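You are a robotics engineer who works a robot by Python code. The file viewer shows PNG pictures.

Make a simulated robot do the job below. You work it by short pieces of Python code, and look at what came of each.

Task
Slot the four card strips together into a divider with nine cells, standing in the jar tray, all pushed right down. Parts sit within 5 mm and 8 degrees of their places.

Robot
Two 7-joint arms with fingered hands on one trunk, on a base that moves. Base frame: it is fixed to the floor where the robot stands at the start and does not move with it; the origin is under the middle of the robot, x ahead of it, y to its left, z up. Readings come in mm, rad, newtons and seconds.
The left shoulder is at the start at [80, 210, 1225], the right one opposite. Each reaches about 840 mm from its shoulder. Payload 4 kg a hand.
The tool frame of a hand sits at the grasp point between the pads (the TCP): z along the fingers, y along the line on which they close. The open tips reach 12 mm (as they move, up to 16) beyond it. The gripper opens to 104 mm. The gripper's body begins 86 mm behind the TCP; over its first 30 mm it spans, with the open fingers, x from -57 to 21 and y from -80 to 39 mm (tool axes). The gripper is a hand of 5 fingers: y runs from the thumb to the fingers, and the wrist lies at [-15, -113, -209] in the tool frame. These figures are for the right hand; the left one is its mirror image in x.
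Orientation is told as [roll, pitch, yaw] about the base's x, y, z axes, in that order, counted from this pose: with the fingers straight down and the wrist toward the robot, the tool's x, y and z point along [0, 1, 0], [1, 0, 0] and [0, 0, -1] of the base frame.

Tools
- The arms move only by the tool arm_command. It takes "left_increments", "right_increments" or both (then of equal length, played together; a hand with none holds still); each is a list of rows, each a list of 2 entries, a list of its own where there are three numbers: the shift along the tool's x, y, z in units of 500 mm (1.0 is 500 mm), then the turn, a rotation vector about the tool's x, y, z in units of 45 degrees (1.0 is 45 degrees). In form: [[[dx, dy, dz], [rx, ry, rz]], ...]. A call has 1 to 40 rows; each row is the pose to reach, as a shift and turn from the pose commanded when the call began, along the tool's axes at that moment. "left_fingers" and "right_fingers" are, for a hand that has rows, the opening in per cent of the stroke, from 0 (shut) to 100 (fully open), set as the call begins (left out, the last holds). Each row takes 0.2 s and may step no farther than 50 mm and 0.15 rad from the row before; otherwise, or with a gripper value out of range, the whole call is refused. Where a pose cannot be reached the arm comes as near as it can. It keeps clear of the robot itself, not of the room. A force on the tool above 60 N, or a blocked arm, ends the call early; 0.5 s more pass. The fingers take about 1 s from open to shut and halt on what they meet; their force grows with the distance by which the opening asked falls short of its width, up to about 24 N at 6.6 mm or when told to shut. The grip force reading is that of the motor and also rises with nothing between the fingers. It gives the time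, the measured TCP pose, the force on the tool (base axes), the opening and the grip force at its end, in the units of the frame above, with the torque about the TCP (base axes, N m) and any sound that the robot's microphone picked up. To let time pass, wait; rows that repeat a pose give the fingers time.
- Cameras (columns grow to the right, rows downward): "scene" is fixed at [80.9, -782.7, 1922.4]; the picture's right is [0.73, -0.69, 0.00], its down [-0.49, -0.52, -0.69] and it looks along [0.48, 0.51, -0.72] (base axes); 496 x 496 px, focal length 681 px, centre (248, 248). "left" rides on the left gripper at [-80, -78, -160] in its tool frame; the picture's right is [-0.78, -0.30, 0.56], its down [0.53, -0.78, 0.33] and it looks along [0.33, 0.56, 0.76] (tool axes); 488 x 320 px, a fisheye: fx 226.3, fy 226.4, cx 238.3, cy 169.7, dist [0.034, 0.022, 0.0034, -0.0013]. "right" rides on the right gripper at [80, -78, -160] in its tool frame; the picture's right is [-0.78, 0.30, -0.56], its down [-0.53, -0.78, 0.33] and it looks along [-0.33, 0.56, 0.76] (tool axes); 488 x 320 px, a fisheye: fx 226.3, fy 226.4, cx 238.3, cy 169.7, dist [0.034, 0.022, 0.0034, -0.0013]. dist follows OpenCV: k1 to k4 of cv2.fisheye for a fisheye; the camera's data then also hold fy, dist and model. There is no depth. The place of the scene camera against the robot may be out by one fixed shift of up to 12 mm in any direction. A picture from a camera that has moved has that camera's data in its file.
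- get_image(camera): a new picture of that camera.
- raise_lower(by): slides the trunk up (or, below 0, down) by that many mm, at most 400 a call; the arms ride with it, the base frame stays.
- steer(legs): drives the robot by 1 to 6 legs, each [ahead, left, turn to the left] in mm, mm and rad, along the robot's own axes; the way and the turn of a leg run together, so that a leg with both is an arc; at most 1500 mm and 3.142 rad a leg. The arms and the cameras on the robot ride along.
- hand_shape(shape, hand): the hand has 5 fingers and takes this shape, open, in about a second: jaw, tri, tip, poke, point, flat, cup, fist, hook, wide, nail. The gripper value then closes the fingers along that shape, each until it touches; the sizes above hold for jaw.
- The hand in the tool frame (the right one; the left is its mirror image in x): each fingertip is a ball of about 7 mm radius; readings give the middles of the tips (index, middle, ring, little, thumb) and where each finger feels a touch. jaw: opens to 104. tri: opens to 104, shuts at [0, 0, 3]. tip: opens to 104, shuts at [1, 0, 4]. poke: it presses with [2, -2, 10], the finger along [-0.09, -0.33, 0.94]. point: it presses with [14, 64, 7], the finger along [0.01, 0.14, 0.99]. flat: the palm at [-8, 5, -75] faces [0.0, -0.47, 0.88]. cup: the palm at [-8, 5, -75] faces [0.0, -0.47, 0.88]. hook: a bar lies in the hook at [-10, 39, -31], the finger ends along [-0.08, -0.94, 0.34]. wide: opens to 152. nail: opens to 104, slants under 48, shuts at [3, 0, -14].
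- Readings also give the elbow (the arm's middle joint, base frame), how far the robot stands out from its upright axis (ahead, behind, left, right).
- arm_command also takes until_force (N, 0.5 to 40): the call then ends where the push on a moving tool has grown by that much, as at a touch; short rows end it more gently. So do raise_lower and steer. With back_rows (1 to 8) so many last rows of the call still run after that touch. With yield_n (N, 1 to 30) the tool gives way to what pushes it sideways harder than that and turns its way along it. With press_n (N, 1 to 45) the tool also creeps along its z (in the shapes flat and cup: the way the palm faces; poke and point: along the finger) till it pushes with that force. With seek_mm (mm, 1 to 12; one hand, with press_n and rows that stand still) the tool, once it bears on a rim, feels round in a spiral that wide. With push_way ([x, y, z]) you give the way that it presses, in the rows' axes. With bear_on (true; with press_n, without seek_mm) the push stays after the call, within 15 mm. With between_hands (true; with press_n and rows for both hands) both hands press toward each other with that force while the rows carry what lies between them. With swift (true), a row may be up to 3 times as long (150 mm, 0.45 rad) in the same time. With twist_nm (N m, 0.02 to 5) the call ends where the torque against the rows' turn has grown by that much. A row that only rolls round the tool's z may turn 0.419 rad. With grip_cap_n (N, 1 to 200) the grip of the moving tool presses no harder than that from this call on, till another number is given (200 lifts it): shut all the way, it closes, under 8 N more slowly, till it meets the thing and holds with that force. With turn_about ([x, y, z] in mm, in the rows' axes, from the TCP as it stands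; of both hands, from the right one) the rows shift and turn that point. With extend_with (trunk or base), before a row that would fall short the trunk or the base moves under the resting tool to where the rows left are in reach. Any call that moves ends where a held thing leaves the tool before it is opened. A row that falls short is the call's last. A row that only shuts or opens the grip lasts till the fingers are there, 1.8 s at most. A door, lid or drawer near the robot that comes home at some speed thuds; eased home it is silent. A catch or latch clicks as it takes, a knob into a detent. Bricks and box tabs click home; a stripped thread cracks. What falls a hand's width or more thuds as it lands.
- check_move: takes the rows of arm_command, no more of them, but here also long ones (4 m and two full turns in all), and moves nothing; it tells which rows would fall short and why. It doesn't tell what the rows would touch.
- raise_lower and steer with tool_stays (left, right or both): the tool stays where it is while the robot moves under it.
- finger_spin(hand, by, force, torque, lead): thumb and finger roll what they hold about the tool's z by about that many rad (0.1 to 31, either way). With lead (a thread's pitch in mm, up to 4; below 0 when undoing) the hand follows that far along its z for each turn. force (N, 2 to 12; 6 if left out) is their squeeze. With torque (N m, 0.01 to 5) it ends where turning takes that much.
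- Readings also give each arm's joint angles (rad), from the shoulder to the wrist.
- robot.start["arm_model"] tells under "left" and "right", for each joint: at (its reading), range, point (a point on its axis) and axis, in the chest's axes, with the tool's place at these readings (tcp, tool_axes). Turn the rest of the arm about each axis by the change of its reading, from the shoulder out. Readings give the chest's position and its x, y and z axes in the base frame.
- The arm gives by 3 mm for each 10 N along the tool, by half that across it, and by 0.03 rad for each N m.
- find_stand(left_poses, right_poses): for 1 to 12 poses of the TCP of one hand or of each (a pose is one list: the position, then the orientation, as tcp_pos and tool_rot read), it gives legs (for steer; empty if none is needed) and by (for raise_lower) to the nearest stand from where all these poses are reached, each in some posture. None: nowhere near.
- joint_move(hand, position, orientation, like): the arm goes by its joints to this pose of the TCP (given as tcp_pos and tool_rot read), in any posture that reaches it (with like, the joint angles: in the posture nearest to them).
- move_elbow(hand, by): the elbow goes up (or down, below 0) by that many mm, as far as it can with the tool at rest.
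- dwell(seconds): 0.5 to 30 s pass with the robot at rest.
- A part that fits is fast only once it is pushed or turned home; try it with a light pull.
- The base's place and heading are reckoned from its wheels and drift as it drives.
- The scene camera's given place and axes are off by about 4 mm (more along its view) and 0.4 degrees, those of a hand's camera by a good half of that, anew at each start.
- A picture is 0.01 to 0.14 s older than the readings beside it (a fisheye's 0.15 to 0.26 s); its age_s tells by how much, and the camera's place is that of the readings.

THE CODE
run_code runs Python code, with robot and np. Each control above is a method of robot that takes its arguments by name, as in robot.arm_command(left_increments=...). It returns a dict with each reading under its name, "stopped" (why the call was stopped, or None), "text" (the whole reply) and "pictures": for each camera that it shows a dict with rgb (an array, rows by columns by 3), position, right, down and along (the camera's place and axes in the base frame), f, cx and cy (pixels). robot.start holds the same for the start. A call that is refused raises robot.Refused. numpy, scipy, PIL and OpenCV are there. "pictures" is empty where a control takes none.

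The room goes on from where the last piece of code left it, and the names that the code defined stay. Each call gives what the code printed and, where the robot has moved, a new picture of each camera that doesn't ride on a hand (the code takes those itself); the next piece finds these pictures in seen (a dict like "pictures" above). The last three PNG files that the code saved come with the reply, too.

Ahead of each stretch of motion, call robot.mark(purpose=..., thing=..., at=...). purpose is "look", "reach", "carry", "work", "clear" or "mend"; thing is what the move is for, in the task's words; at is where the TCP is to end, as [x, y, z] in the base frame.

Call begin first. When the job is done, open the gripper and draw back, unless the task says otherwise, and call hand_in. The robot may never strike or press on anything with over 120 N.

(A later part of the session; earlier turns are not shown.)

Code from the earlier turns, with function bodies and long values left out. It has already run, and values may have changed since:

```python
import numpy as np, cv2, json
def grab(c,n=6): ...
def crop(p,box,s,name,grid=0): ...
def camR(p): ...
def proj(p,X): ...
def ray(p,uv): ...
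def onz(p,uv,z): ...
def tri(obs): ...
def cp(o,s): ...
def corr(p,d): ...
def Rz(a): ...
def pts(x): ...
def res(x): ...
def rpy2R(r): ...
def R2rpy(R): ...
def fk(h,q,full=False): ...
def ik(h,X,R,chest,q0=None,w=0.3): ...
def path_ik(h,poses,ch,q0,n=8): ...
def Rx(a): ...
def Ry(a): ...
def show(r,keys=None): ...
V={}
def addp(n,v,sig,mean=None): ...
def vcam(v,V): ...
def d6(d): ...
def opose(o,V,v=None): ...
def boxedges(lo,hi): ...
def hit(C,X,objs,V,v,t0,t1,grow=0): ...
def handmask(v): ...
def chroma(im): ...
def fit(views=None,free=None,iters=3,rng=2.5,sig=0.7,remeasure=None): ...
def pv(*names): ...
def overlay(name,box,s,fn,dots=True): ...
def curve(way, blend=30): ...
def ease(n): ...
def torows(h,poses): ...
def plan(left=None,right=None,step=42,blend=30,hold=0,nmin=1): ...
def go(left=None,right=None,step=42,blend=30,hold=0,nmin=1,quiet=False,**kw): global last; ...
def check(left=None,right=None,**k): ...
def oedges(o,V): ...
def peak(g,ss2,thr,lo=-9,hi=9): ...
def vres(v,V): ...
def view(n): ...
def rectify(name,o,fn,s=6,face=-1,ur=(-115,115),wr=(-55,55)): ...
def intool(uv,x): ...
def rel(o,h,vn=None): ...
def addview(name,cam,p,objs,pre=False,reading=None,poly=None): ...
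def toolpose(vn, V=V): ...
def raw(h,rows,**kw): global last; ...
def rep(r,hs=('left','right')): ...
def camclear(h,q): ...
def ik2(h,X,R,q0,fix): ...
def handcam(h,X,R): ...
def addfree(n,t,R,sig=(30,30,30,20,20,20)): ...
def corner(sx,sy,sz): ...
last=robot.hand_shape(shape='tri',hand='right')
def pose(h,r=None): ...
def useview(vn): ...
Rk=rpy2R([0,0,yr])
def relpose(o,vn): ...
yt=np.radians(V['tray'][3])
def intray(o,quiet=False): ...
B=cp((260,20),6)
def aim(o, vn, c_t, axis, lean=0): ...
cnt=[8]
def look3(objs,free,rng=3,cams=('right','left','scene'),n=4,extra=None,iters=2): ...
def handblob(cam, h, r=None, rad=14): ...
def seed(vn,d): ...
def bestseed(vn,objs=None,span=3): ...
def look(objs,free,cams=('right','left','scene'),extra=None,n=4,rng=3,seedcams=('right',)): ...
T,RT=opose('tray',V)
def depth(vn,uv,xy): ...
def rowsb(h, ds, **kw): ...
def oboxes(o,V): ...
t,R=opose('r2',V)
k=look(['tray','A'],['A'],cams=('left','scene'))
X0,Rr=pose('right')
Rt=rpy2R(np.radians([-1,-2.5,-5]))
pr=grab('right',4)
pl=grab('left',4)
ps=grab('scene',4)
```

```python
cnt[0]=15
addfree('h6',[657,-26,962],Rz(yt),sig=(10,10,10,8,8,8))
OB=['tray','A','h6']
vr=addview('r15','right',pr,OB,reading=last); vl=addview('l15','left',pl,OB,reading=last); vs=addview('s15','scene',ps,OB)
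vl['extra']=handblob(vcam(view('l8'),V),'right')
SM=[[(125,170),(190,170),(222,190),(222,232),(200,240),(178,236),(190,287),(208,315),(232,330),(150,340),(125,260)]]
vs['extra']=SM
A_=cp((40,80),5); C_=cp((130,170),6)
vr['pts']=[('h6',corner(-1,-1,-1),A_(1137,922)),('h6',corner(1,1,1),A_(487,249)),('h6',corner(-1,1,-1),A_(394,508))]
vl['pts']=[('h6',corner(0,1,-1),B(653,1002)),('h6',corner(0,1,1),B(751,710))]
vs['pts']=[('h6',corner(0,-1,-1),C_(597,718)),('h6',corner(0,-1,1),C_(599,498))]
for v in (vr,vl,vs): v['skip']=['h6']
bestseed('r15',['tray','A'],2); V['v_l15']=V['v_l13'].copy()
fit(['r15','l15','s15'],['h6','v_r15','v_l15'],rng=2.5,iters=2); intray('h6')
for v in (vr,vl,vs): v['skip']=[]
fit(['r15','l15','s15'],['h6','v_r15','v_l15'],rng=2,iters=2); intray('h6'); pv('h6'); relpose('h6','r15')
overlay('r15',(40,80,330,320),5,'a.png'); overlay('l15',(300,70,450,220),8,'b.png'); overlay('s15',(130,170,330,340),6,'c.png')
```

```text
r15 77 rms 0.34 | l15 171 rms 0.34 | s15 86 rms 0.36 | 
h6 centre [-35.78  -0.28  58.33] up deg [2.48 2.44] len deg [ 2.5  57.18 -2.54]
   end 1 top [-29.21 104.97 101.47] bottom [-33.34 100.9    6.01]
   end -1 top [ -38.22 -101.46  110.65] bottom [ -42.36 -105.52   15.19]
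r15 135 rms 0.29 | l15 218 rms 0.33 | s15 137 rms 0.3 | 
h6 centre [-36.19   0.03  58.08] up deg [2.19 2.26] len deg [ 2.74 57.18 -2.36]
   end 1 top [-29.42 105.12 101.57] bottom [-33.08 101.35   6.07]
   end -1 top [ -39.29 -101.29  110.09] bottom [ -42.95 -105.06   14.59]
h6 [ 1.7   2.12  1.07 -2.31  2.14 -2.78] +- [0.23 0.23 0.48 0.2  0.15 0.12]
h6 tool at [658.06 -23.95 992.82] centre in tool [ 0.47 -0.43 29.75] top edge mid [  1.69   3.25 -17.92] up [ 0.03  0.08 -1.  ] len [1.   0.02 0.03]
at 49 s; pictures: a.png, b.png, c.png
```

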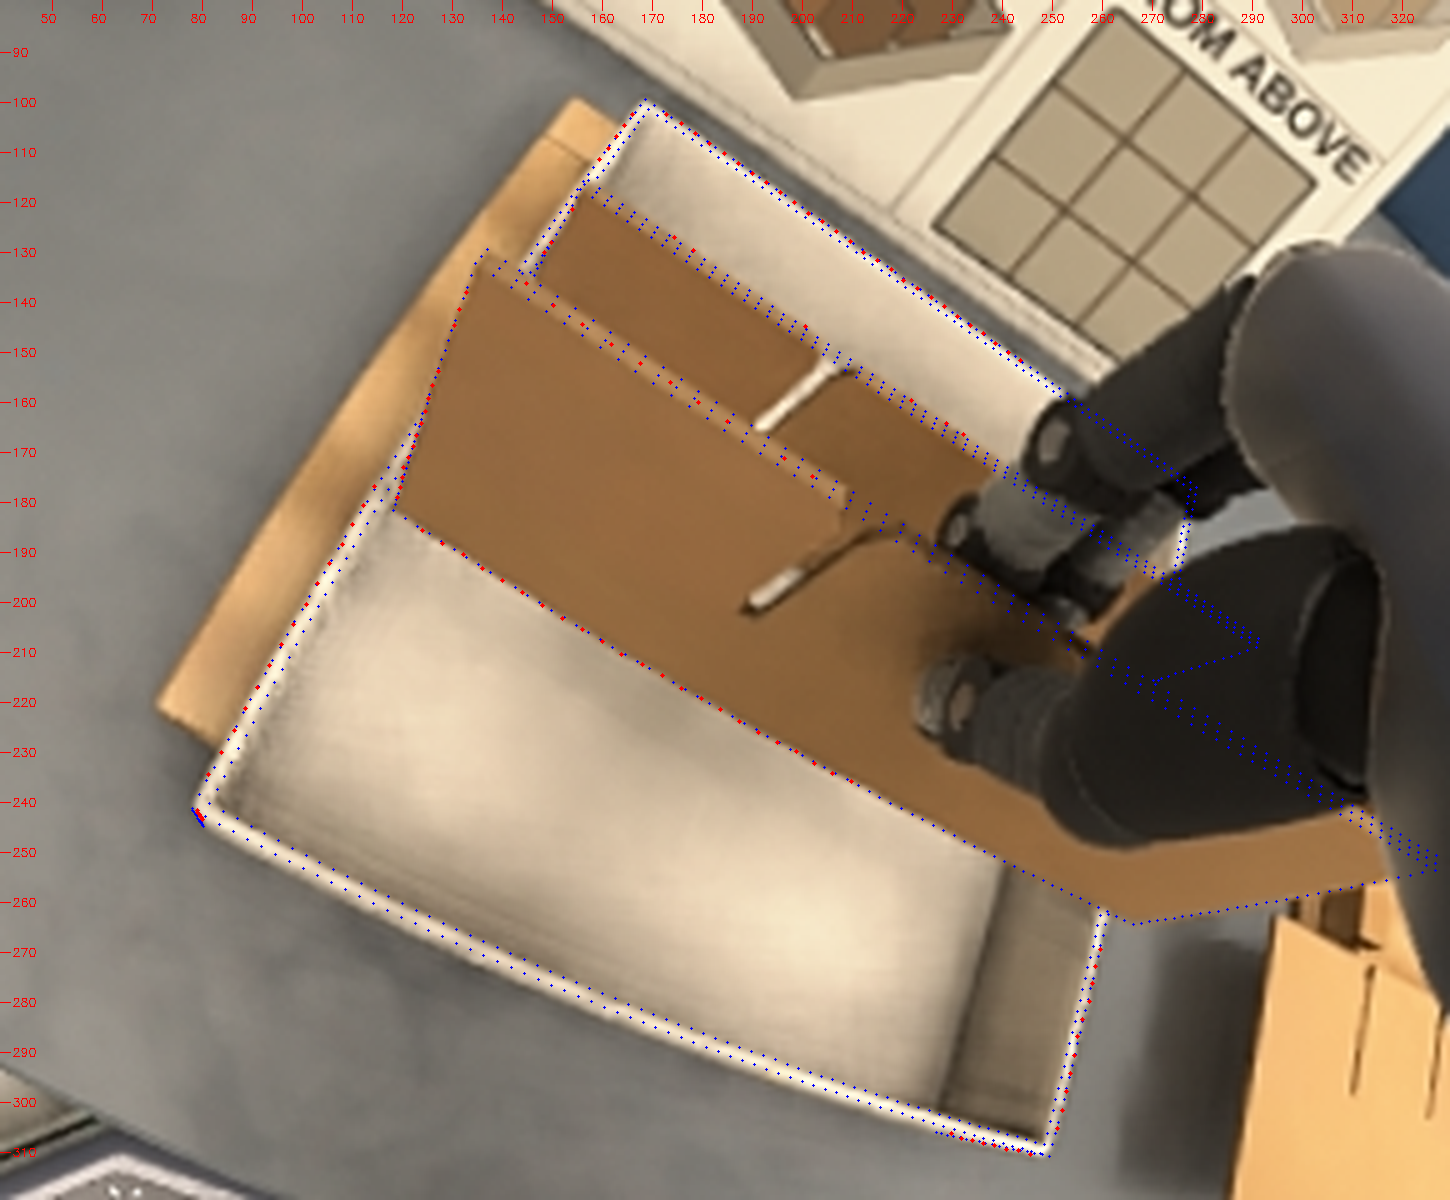

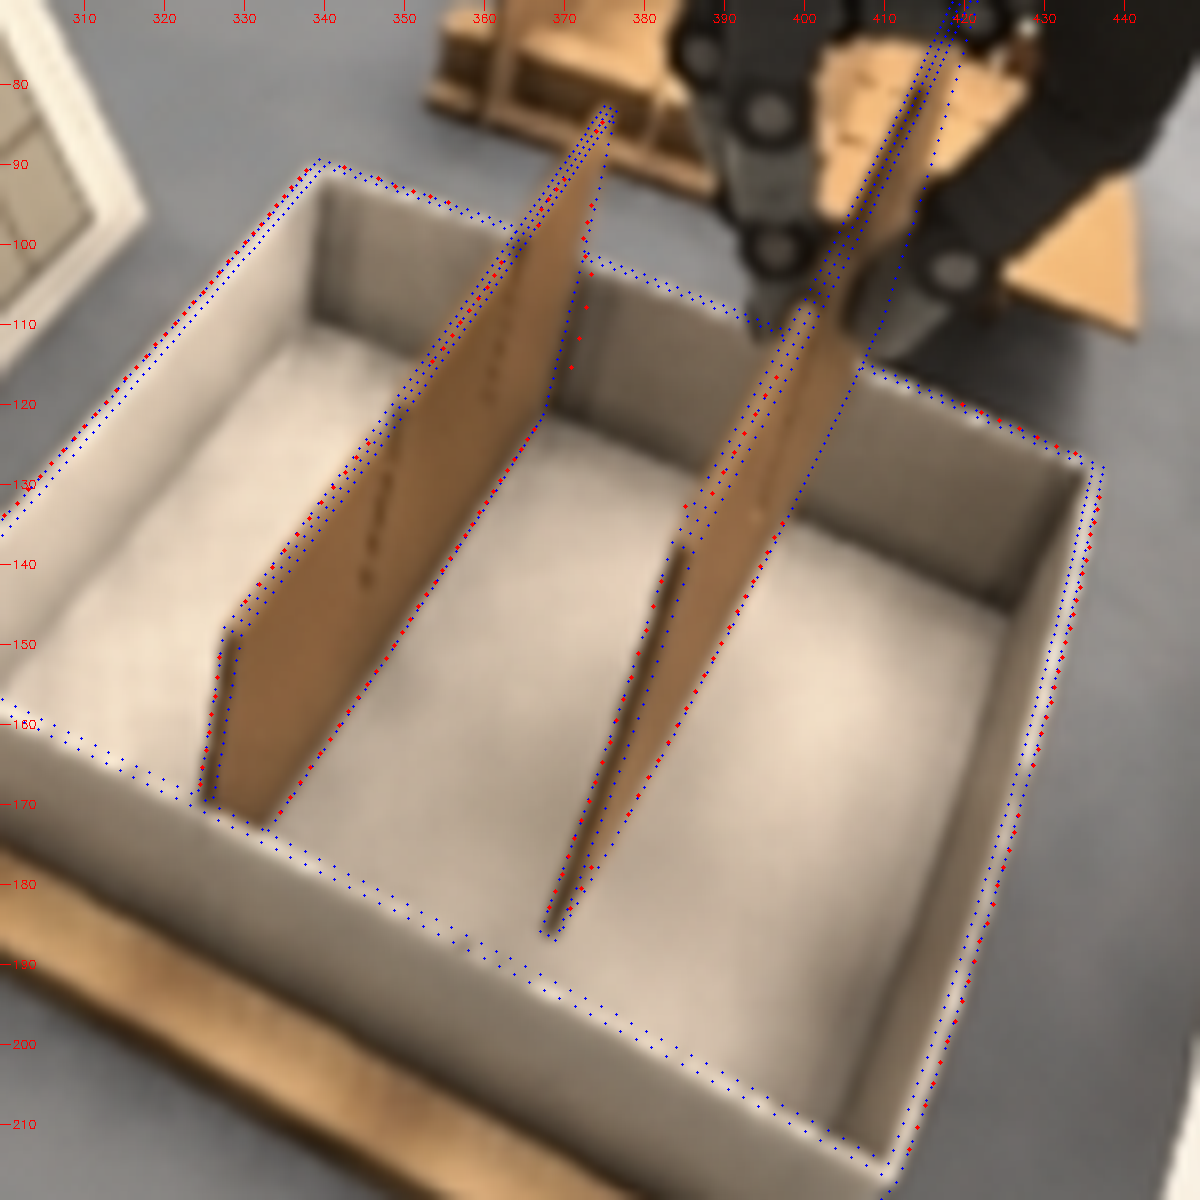

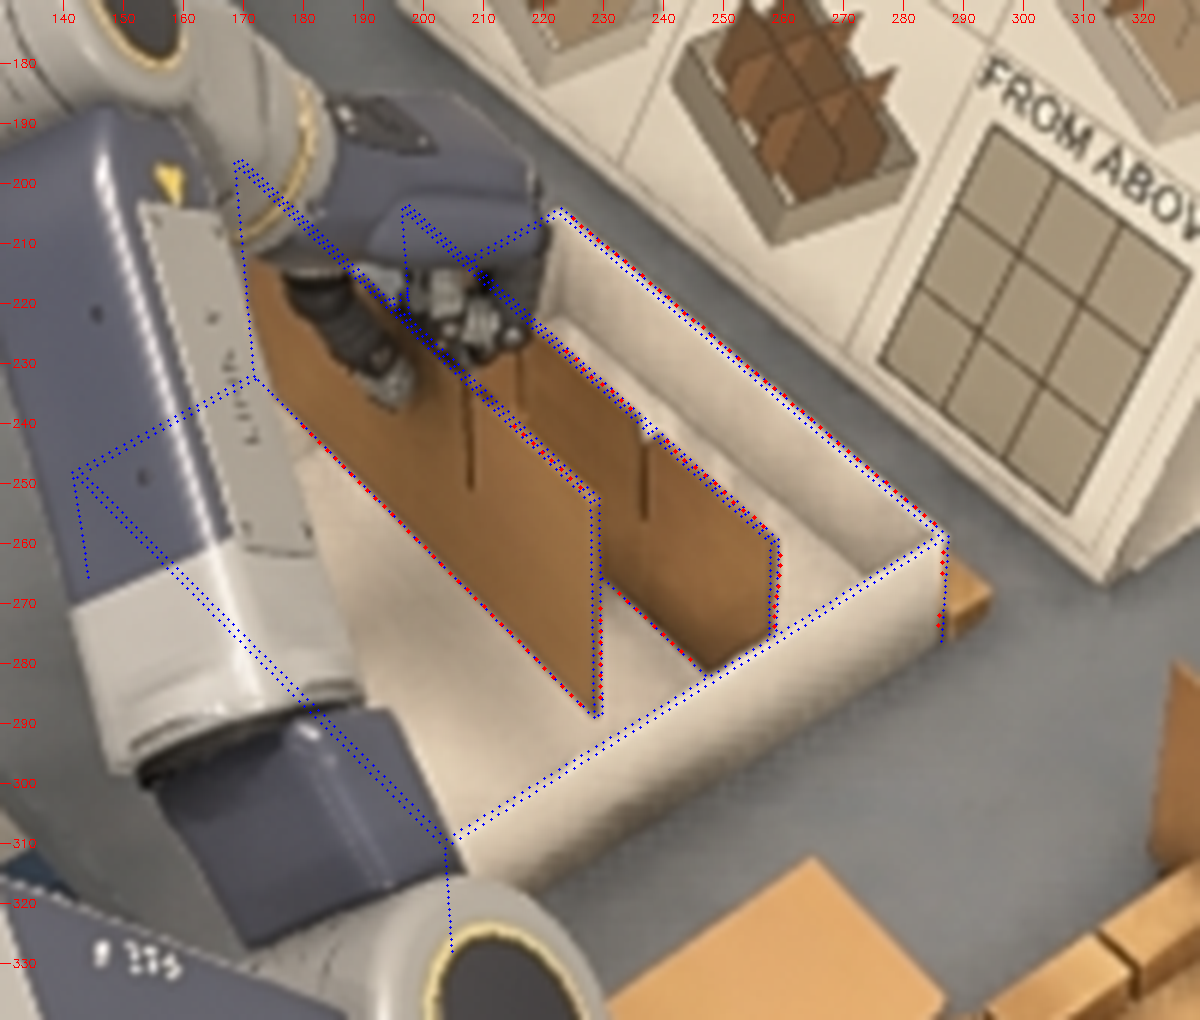

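```python
def aim(o,vn,c_t,axis,skew=0):
    t,R=opose(o,V); T,RT=opose('tray',V); X0,Rr=toolpose(vn)
    c,ln,up=intray(o,True); Fa=np.stack([np.cross(ln,up),ln,up],1); l2=Rz(np.radians(skew))@np.eye(3)[axis]; u2=np.array([0,0,1.]); Fb=np.stack([np.cross(l2,u2),l2,u2],1)
    D=RT@Fb@Fa.T@RT.T; t2=T+RT@np.array(c_t,float)
    return (t2+D@(X0-t),D@Rr),(t2,D@R)
(Xg,Rg),(t2,R2)=aim('h6','r15',[-35.1,0.4,51.5],1,-.3); useview('r15'); print(Xg,np.degrees(R2rpy(Rg)))
robot.mark(purpose='carry',thing='second card strip',at=Xg.round().tolist())
go(right=[(Xg,Rg)],nmin=3,hold=1,quiet=True)
addfree('h7',t2,R2,sig=(5,5,5,4,4,4))
EX={'left':handblob(vcam(view('l8'),V),'right'),'scene':SM}
k=look(['tray','A','h7'],['h7'],extra=EX); intray('h7'); relpose('h7',f'r{k}')
overlay(f'r{k}',(90,100,330,290),6,'a.png'); overlay(f'l{k}',(300,70,450,220),8,'b.png')
```

```text
[658.01 -24.83 986.16] [ 1.47 -4.41 -2.6 ]
stopped: None
time_s: 50.0
right_tcp_pos: [660.0, -26.3, 986.9]
right_tool_rot: [0.021, -0.077, -0.043]
right_wrist_force: [0.7, -0.4, 0.2]
right_wrist_torque: [-0.04, 0.04, -0.02]
right_gripper_width: 0.1
right_gripper_force: 4.7
right_fingertips: [[8.2, 6.0, 3.7], [-8.9, 6.3, 3.8], [-24.6, -4.8, -64.0], [-37.4, -6.1, -69.5], [-0.3, -7.9, 3.3]]
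right_touch: [[10.1, 1.1, 3.5], [-8.6, 1.2, 3.9], -, -, [-0.3, -2.3, 2.6]]
right_elbow: [440.6, -278.0, 1021.9]
chest position: [151.5, 1.0, 1225.4]
r16 57 rms 0.26 | 
l16 169 rms 0.31 | 
r16 112 rms 0.35 | l16 215 rms 0.3 | s16 130 rms 0.26 | 
h7 centre [-34.38  -0.74  50.64] up deg [ 0.05 -0.3 ] len deg [-0.68 57.29  0.3 ]
   end 1 top [-35.57 102.41  99.  ] bottom [-35.65 102.91   3.36]
   end -1 top [ -33.11 -104.39   97.91] bottom [ -33.19 -103.89    2.27]
h7 tool at [659.32 -24.59 987.59] centre in tool [-0.91 -1.13 31.95] top edge mid [ -0.13   2.49 -15.73] up [ 0.02  0.08 -1.  ] len [1.   0.01 0.02]
at 50 s; pictures: scene, a.png, b.png
```

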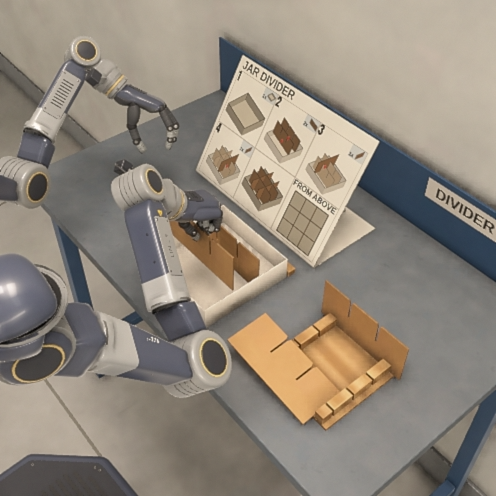

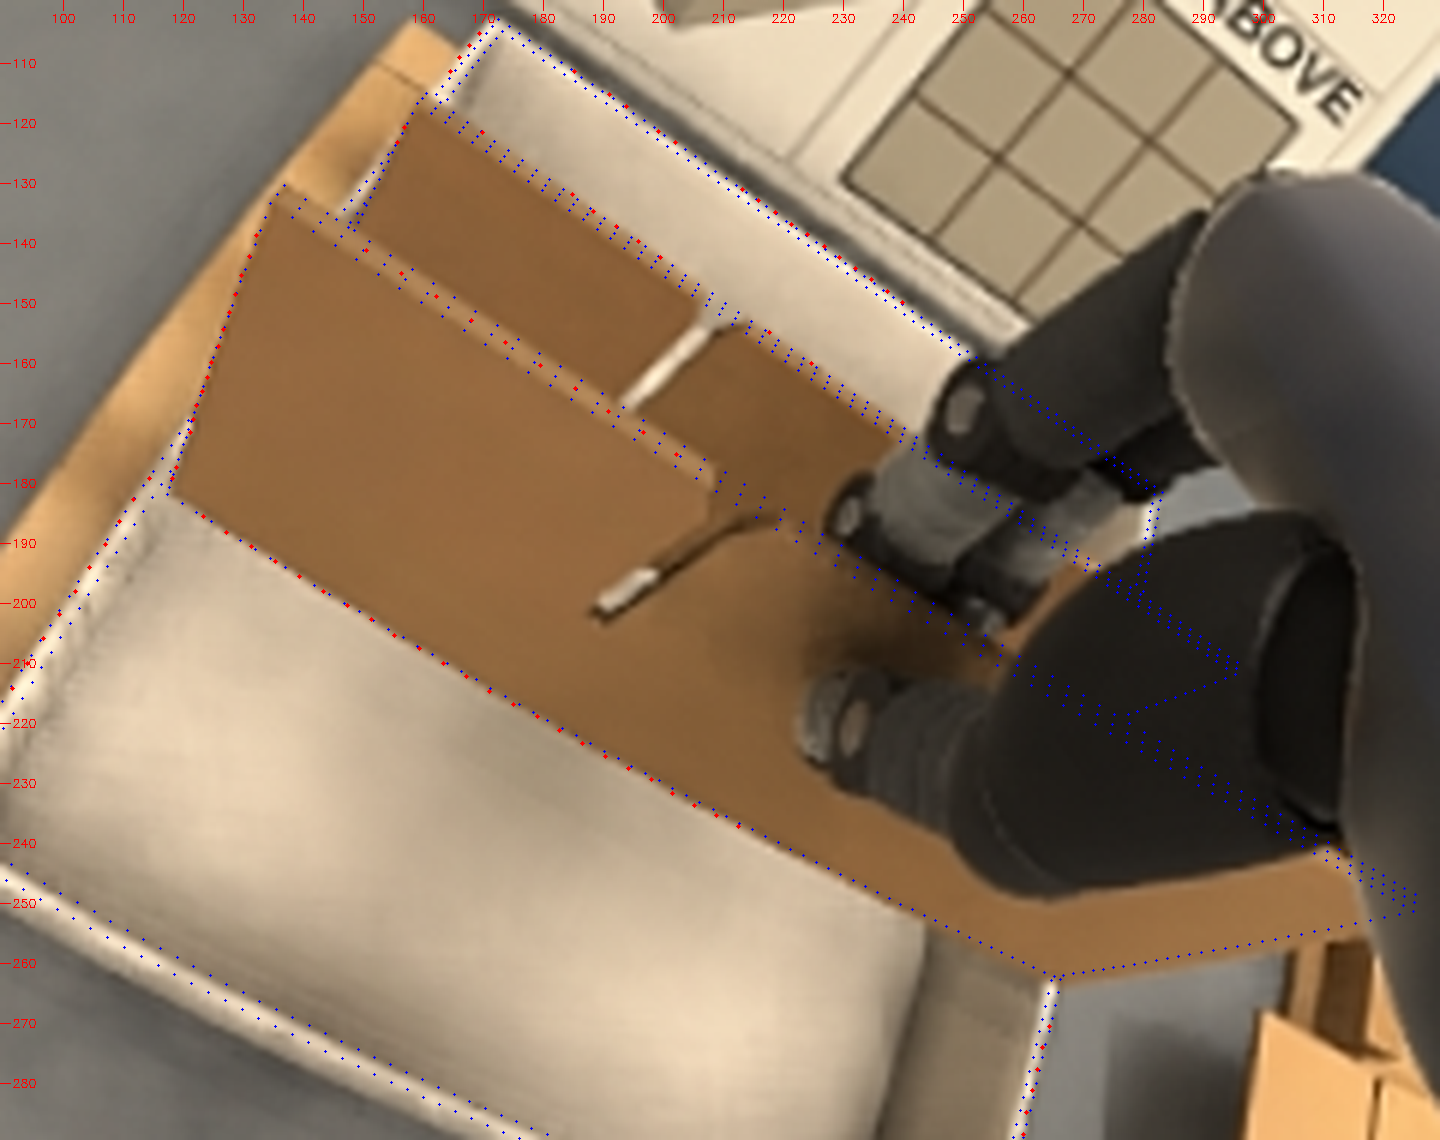

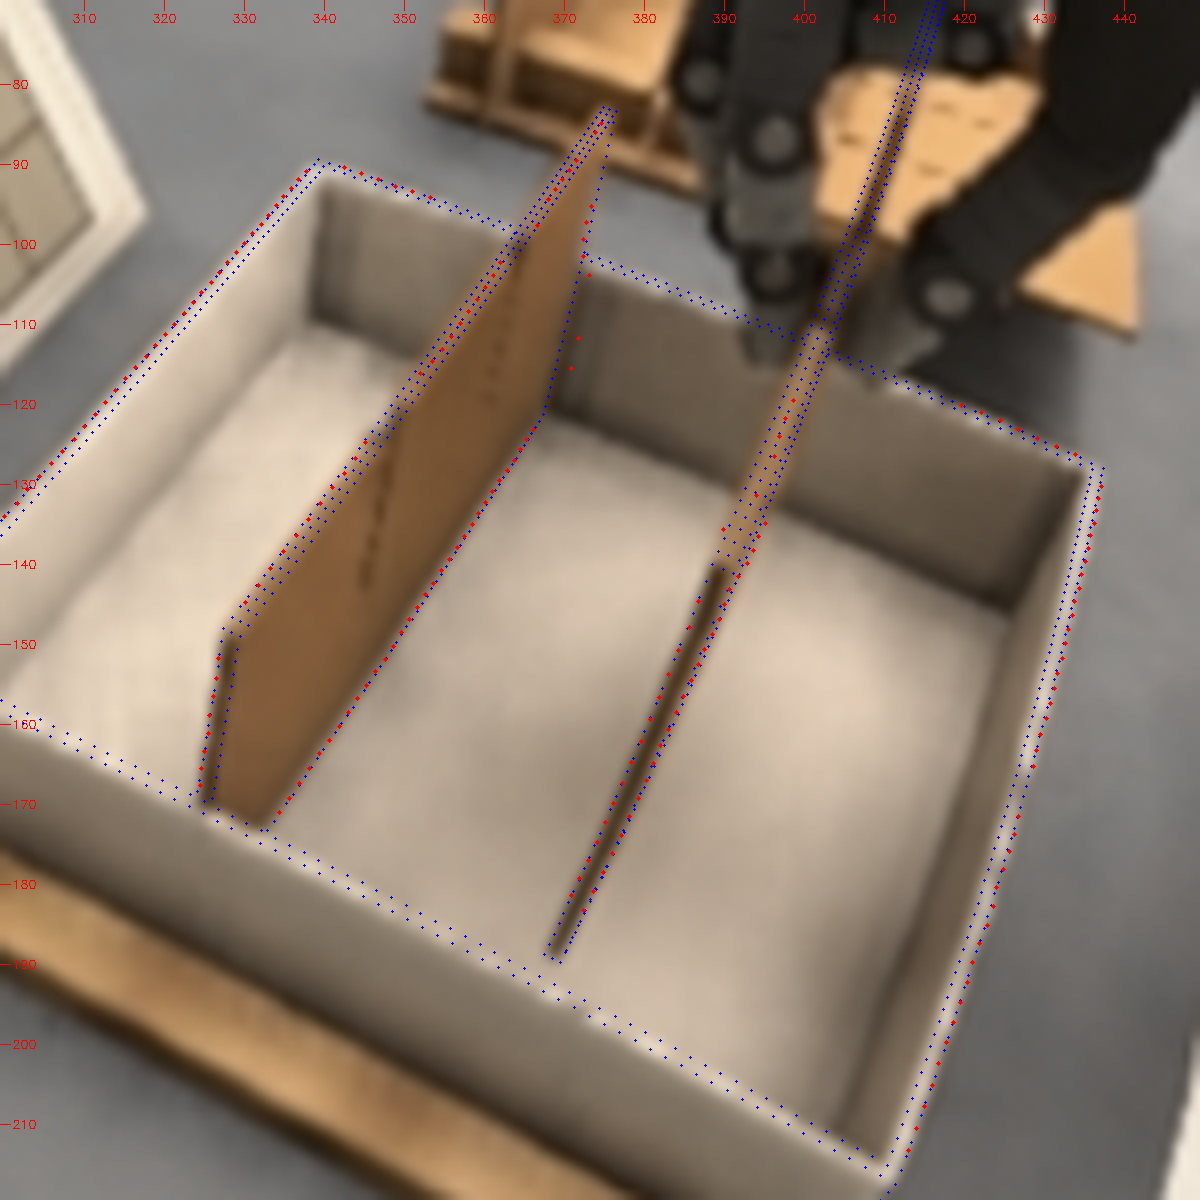

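```python
view('r16')['pts']=[(('h7',)+p[1:]) for p in view('r15')['pts']]
fit(['r16','l16','s16'],['h7','v_r16','v_l16'],rng=2,iters=2); intray('h7')
(Xg,Rg),(t2,R2)=aim('h7','r16',[-35.1,0.3,36],1,-.4); X0,_=useview('r16'); print(X0,Xg,np.degrees(R2rpy(Rg)))
```

```text
r16 117 rms 0.51 | l16 215 rms 0.31 | s16 130 rms 0.27 | 
h7 centre [-34.68  -0.89  51.32] up deg [-0.01 -0.08] len deg [-0.51 57.29  0.08]
   end 1 top [-35.61 102.45  99.29] bottom [-35.58 102.59   3.65]
   end -1 top [ -33.77 -104.37   99.  ] bottom [ -33.75 -104.23    3.36]
[659.55 -24.63 987.4 ] [659.22 -23.36 972.07] [ 1.16 -4.28 -3.32]
at 50 s; pictures: none, as the robot has not moved
```

```python
robot.mark(purpose='carry',thing='second card strip',at=[659,-24,933])
go(right=[(np.r_[Xg[:2],X0[2]-1],Rg),(Xg,Rg)],step=3.5,blend=.5,hold=1,quiet=True,until_force=2.5)
addfree('h8',t2,R2,sig=(5,5,5,4,4,4))
EX={'left':handblob(vcam(view('l8'),V),'right'),'scene':SM+handblob(vcam(view('s8'),V),'right')}
k=look(['tray','A','h8'],['h8'],extra=EX); intray('h8'); relpose('h8',f'r{k}')
overlay(f'r{k}',(90,100,330,290),6,'a.png'); overlay(f'l{k}',(300,70,450,220),8,'b.png')
```

```text
stopped: None
time_s: 52.0
right_tcp_pos: [660.2, -24.1, 969.2]
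right_tool_rot: [0.02, -0.072, -0.058]
right_wrist_force: [0.4, 0.3, 0.7]
right_wrist_torque: [0.05, 0.01, -0.01]
right_gripper_width: 0.1
right_gripper_force: 5.1
right_fingertips: [[8.2, 6.0, 3.7], [-8.9, 6.3, 3.8], [-24.6, -4.8, -64.0], [-37.4, -6.1, -69.5], [-0.3, -7.9, 3.3]]
right_touch: [[8.9, -0.3, 4.1], [-8.5, 0.9, 4.8], -, -, [-0.1, -2.1, 3.0]]
right_elbow: [435.0, -277.4, 1017.1]
chest position: [151.6, 1.1, 1225.5]
r17 43 rms 0.33 | 
l17 163 rms 0.32 | 
r17 99 rms 0.15 | l17 189 rms 0.3 | s17 112 rms 0.22 | 
h8 centre [-34.38   3.23  36.21] up deg [ 0.33 -6.08] len deg [-1.29 56.96  6.08]
   end 1 top [-36.42 100.96  94.74] bottom [-36.97 111.11  -0.36]
   end -1 top [ -31.78 -104.64   72.78] bottom [-32.33 -94.49 -22.32]
h8 tool at [659.28 -23.84 969.83] centre in tool [ 2.48 -0.69 28.7 ] top edge mid [ -1.68   2.98 -18.79] up [-0.09  0.08 -0.99] len [ 1.   -0.01 -0.09]
at 52 s; pictures: scene, a.png, b.png
```

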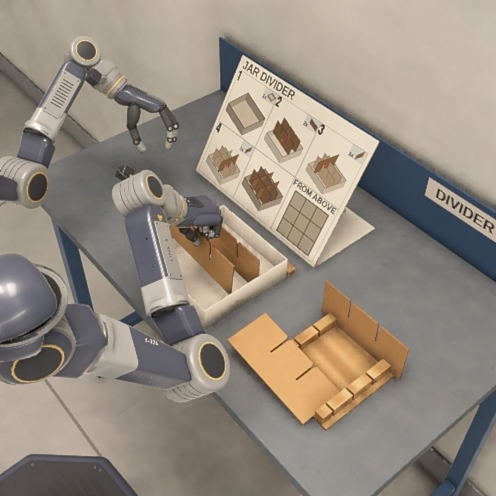

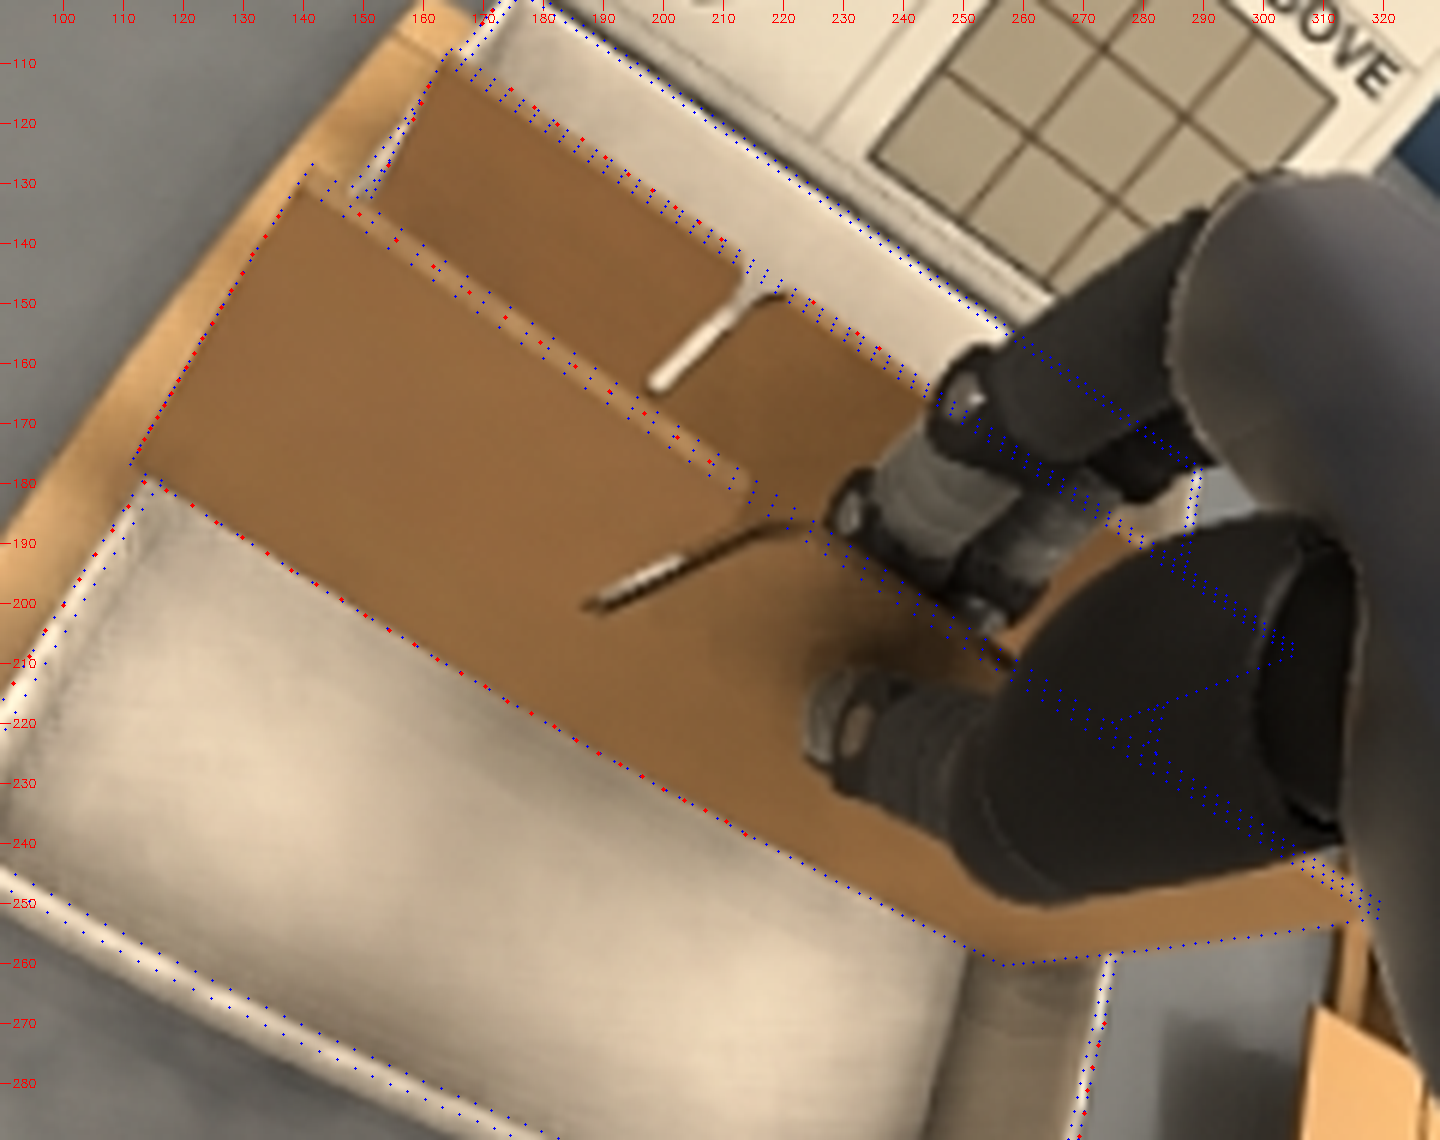

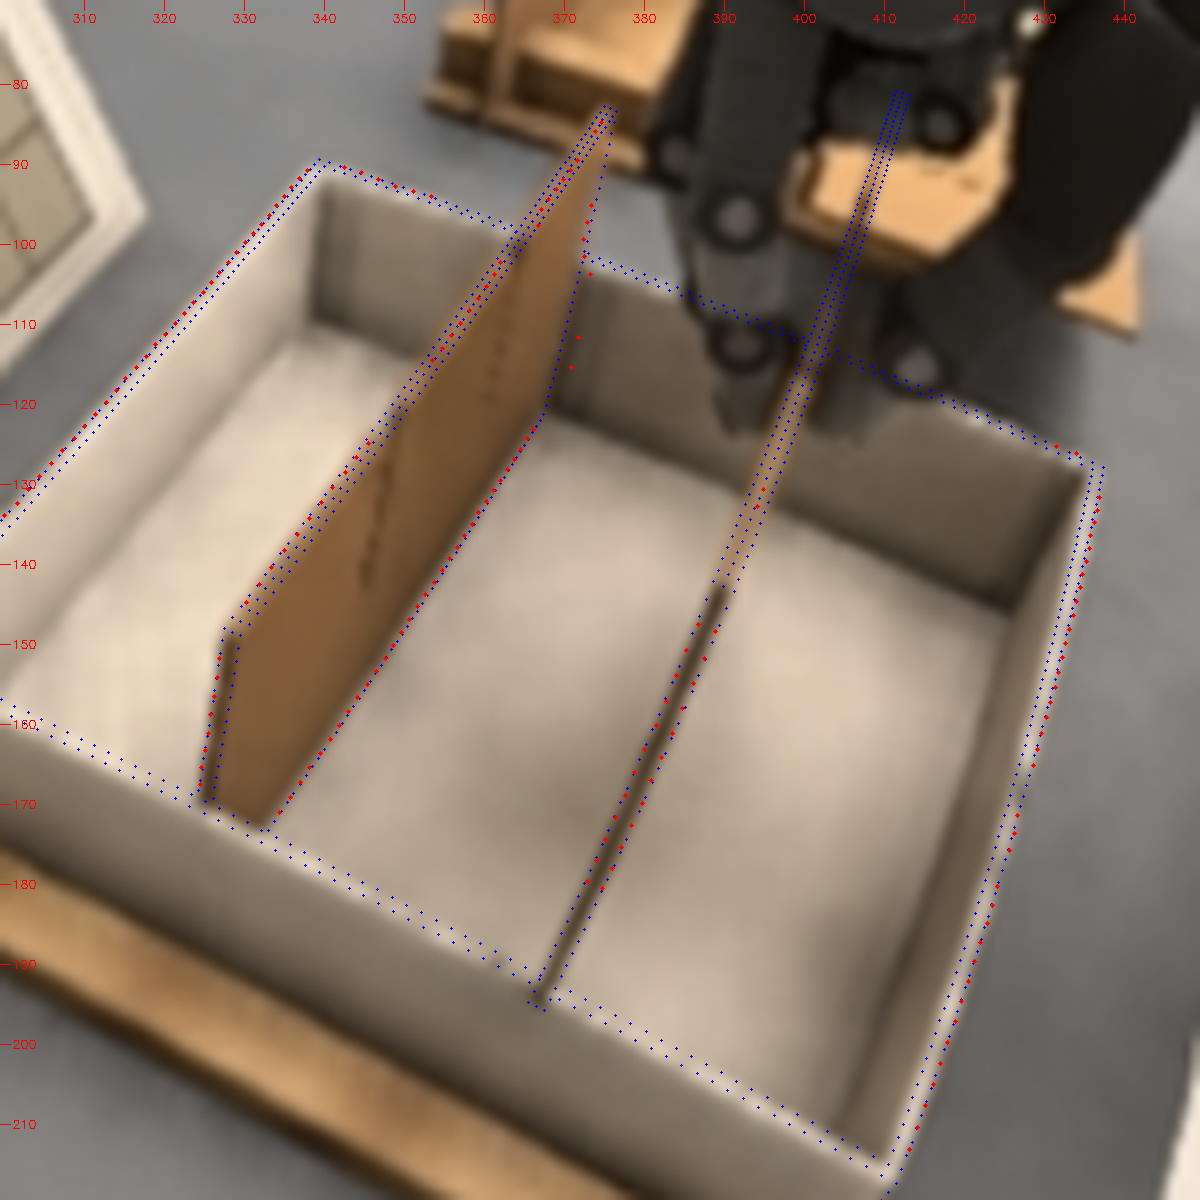

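```python
def toolfor(o,vn,corner_local,ct,Rs_tray):
    # tool pose so that strip-frame point corner_local lands at ct (tray frame) with strip orientation Rs_tray
    t,R=opose(o,V); T,RT=opose('tray',V); X0,Rr=toolpose(vn); R2=RT@Rs_tray; t2=T+RT@np.array(ct,float)-R2@np.array(corner_local,float); D=R2@R.T
    return (t2+D@(X0-t),D@Rr),(t2,R2)
cl=corner(0,1,-1)(V); sk=Rz(np.radians(-.4))
w1,_=toolfor('h8','r17',cl,[-35.5,107,2.5],sk@Rx(np.radians(4.5)))
w2,_=toolfor('h8','r17',cl,[-34.6,102.5,2],sk@Rx(np.radians(3)))
w3,(t2,R2)=toolfor('h8','r17',cl,[-34.4,102.6,-8],sk@Rx(np.radians(1)))
print(useview('r17')[0],w1[0],w2[0],w3[0])
robot.mark(purpose='mend',thing='second card strip',at=w3[0].round().tolist())
go(right=[w1,w2,w3],step=5,blend=1,hold=1,quiet=True,until_force=2.5)
addfree('h9',t2,R2,sig=(5,5,5,4,4,4))
k=look(['tray','A','h9'],['h9'],extra=EX); intray('h9'); relpose('h9',f'r{k}')
overlay(f'r{k}',(90,100,330,290),6,'a.png'); overlay(f'l{k}',(300,70,450,220),8,'b.png')
```

```text
[659.28 -23.84 969.83] [657.1  -25.95 975.75] [657.85 -28.68 978.08] [658.23 -26.05 971.78]
stopped: None
time_s: 54.2
right_tcp_pos: [658.7, -26.7, 974.1]
right_tool_rot: [-0.062, -0.086, -0.079]
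right_wrist_force: [-0.2, 0.9, 0.8]
right_wrist_torque: [0.04, 0.02, -0.02]
right_gripper_width: 0.1
right_gripper_force: 5.3
right_fingertips: [[8.2, 6.0, 3.7], [-9.6, 6.1, 5.3], [-24.6, -4.8, -64.0], [-37.4, -6.1, -69.5], [-0.3, -7.9, 3.3]]
right_touch: [[9.5, 1.0, 3.9], [-9.5, 1.2, 4.4], -, -, [-0.5, -1.5, 4.8]]
right_elbow: [445.7, -268.0, 1027.7]
chest position: [151.6, 1.3, 1225.5]
r18 50 rms 0.27 | 
l18 164 rms 0.38 | 
r18 101 rms 0.26 | l18 210 rms 0.37 | s18 119 rms 0.2 | 
h9 centre [-33.83  -1.38  36.66] up deg [-1.14 -0.22] len deg [ 1.33 57.28  0.24]
   end 1 top [-32.39 101.82  84.91] bottom [-30.49 102.18 -10.71]
   end -1 top [ -37.18 -104.94   84.03] bottom [ -35.28 -104.58  -11.59]
h9 tool at [658.84 -25.24 974.44] centre in tool [ 1.9  -0.58 32.81] top edge mid [ -1.22   2.61 -14.8 ] up [-0.07  0.07 -1.  ] len [ 1.    0.   -0.07]
at 54 s; pictures: scene, a.png, b.png
```

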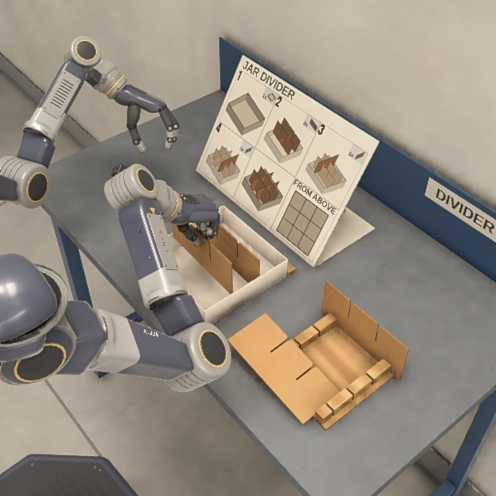

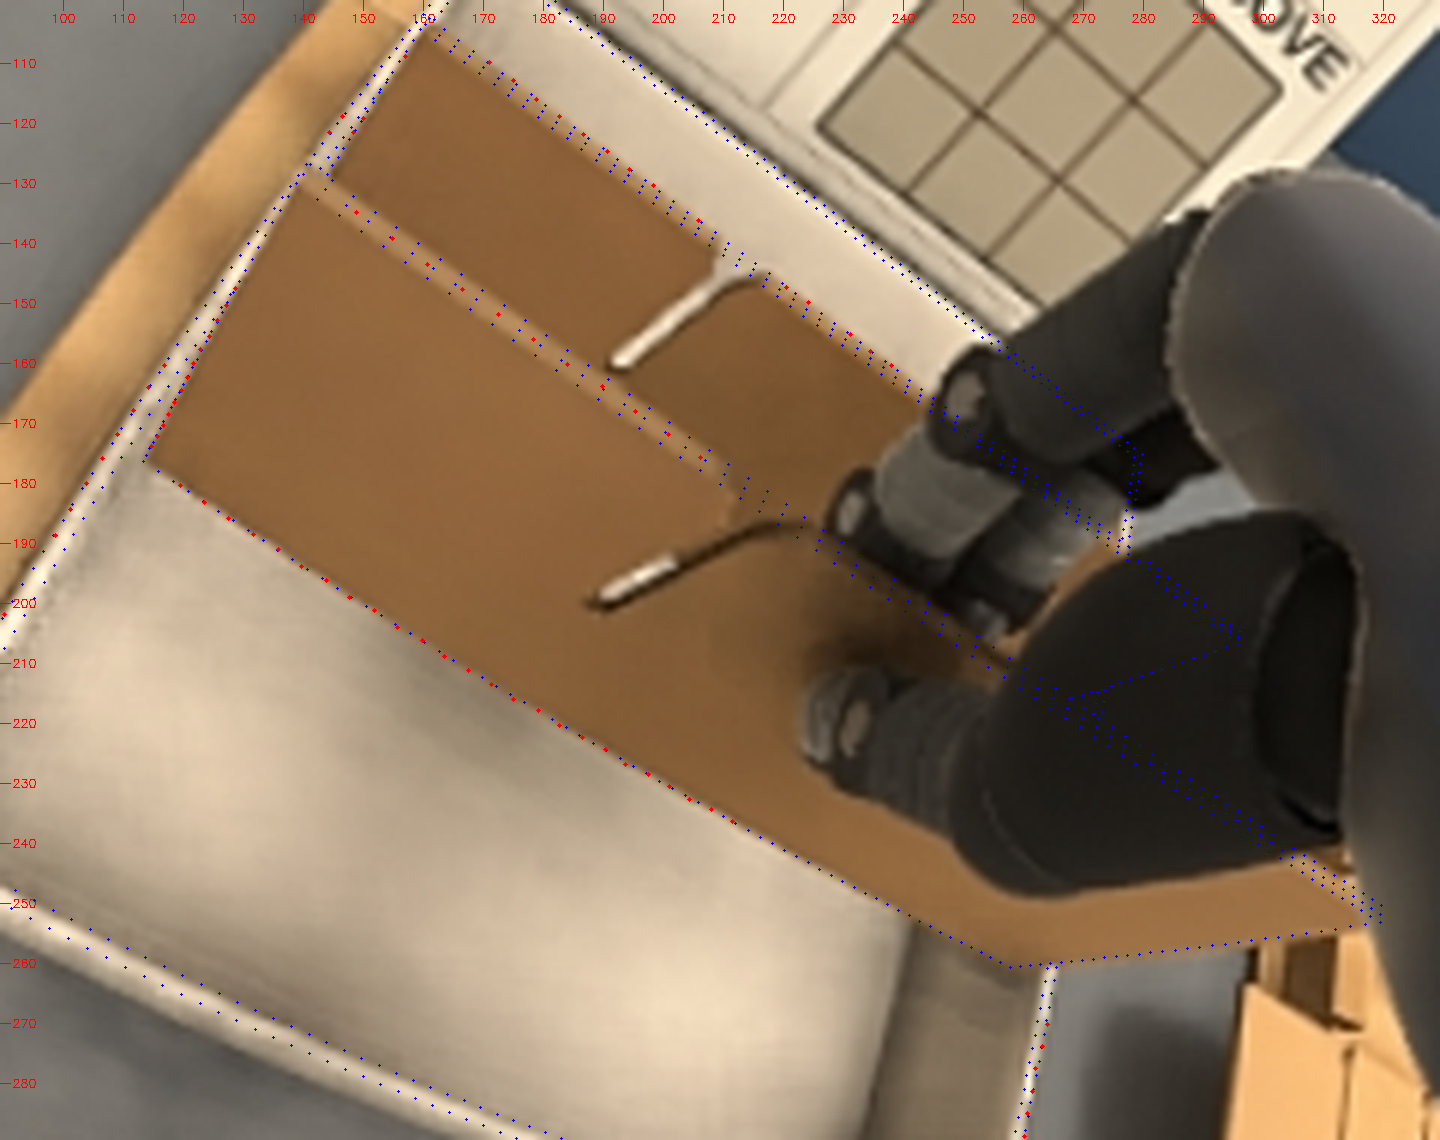

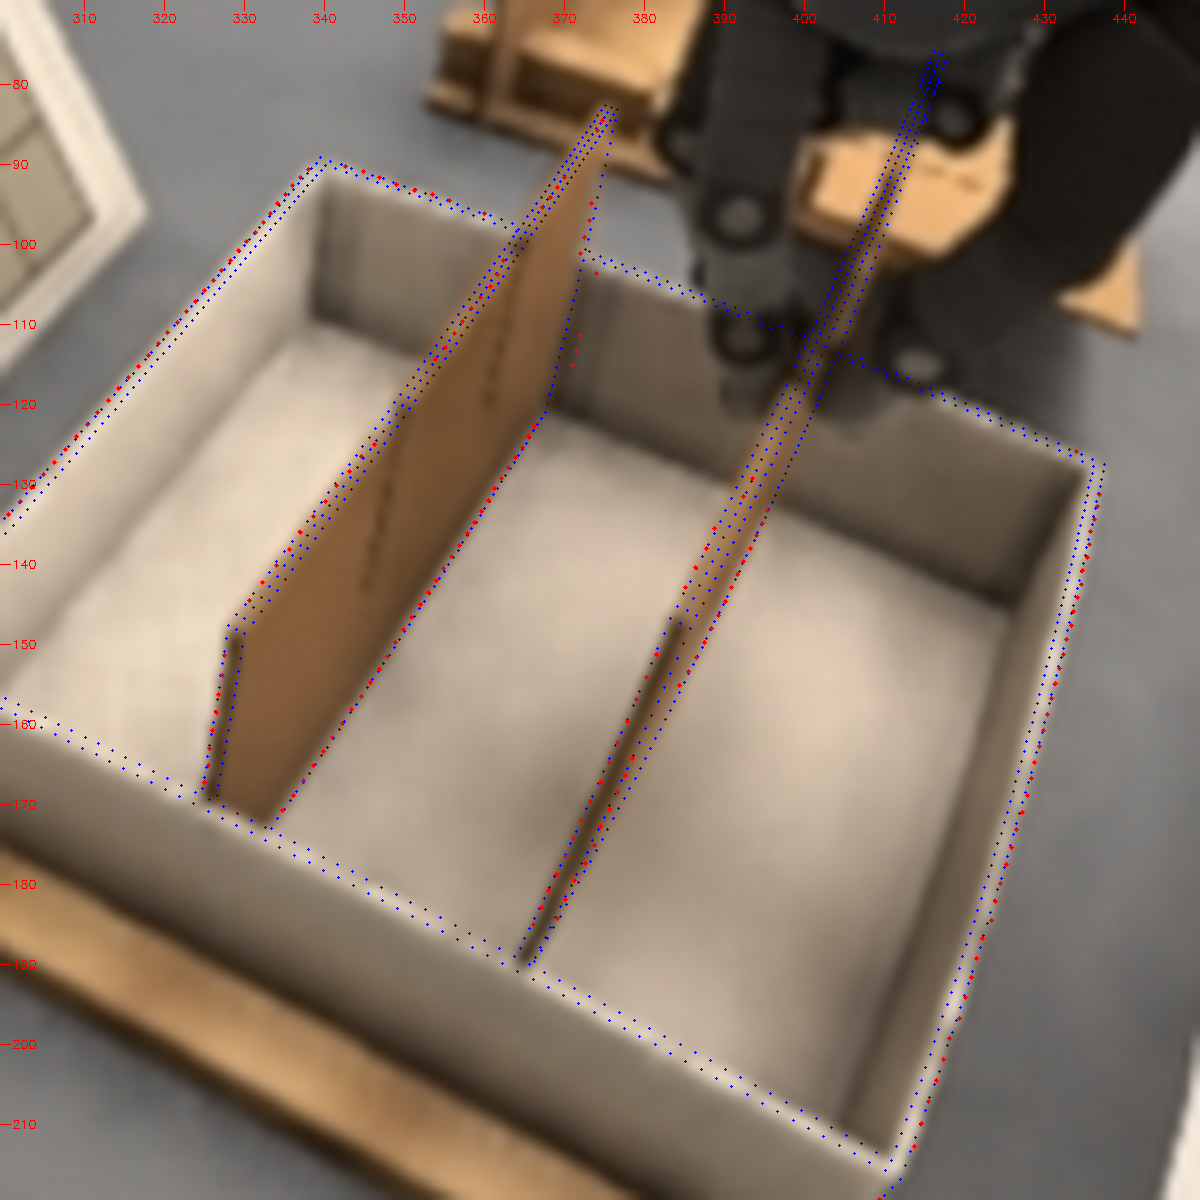

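```python
(Xg,Rg),(t2,R2)=aim('h9','r18',[-35.2,0,2],1,-.7); X0,_=useview('r18'); print(X0,Xg,np.degrees(R2rpy(Rg)))
robot.mark(purpose='carry',thing='second card strip',at=[659,-24,934])
go(right=[(np.r_[Xg[:2],X0[2]-12],Rg),(Xg,Rg)],step=6,blend=3,hold=1,quiet=True,until_force=2.5)
addfree('h10',t2,R2,sig=(5,3,3,1,4,4))
EX={'left':handblob(vcam(view('l8'),V),'right'),'scene':[[(125,170),(190,170),(175,250),(210,315),(232,330),(150,340),(125,260)]]+handblob(vcam(view('s8'),V),'right')}
k=look(['tray','A','h10'],['h10'],extra=EX); intray('h10'); relpose('h10',f'r{k}')
overlay(f'r{k}',(90,80,330,290),6,'a.png'); overlay(f'l{k}',(300,70,450,220),8,'b.png')
```

```text
[658.84 -25.24 974.44] [658.21 -23.71 939.82] [-3.75 -3.83 -3.95]
stopped: None
time_s: 56.4
right_tcp_pos: [658.3, -25.6, 937.7]
right_tool_rot: [-0.073, -0.065, -0.071]
right_wrist_force: [0.0, 0.2, -0.7]
right_wrist_torque: [0.01, -0.02, -0.03]
right_gripper_width: 0.1
right_gripper_force: 5.2
right_fingertips: [[8.2, 6.0, 3.7], [-8.7, 6.2, 3.5], [-24.6, -4.8, -64.0], [-37.4, -6.1, -69.5], [-0.3, -7.9, 3.3]]
right_touch: [[8.8, 1.3, 3.9], [-8.8, 1.0, 4.2], -, -, [-0.2, -1.4, 3.6]]
right_elbow: [431.1, -269.2, 1012.2]
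chest position: [151.6, 1.2, 1225.5]
r19 75 rms 0.34 | 
l19 151 rms 0.27 | 
r19 114 rms 0.18 | l19 182 rms 0.29 | s19 136 rms 0.22 | 
h10 centre [-36.17  -0.64   2.2 ] up deg [0.28 0.48] len deg [ 1.33 57.28 -0.49]
   end 1 top [-33.55 103.14  49.14] bottom [-34.01 102.34 -46.49]
   end -1 top [ -38.33 -103.62   50.9 ] bottom [ -38.8  -104.42  -44.74]
h10 tool at [657.71 -24.84 936.75] centre in tool [ 2.42 -0.79 29.47] top edge mid [ -0.66   2.45 -18.14] up [-0.06  0.07 -1.  ] len [ 1.    0.01 -0.06]
at 56 s; pictures: scene, a.png, b.png
```

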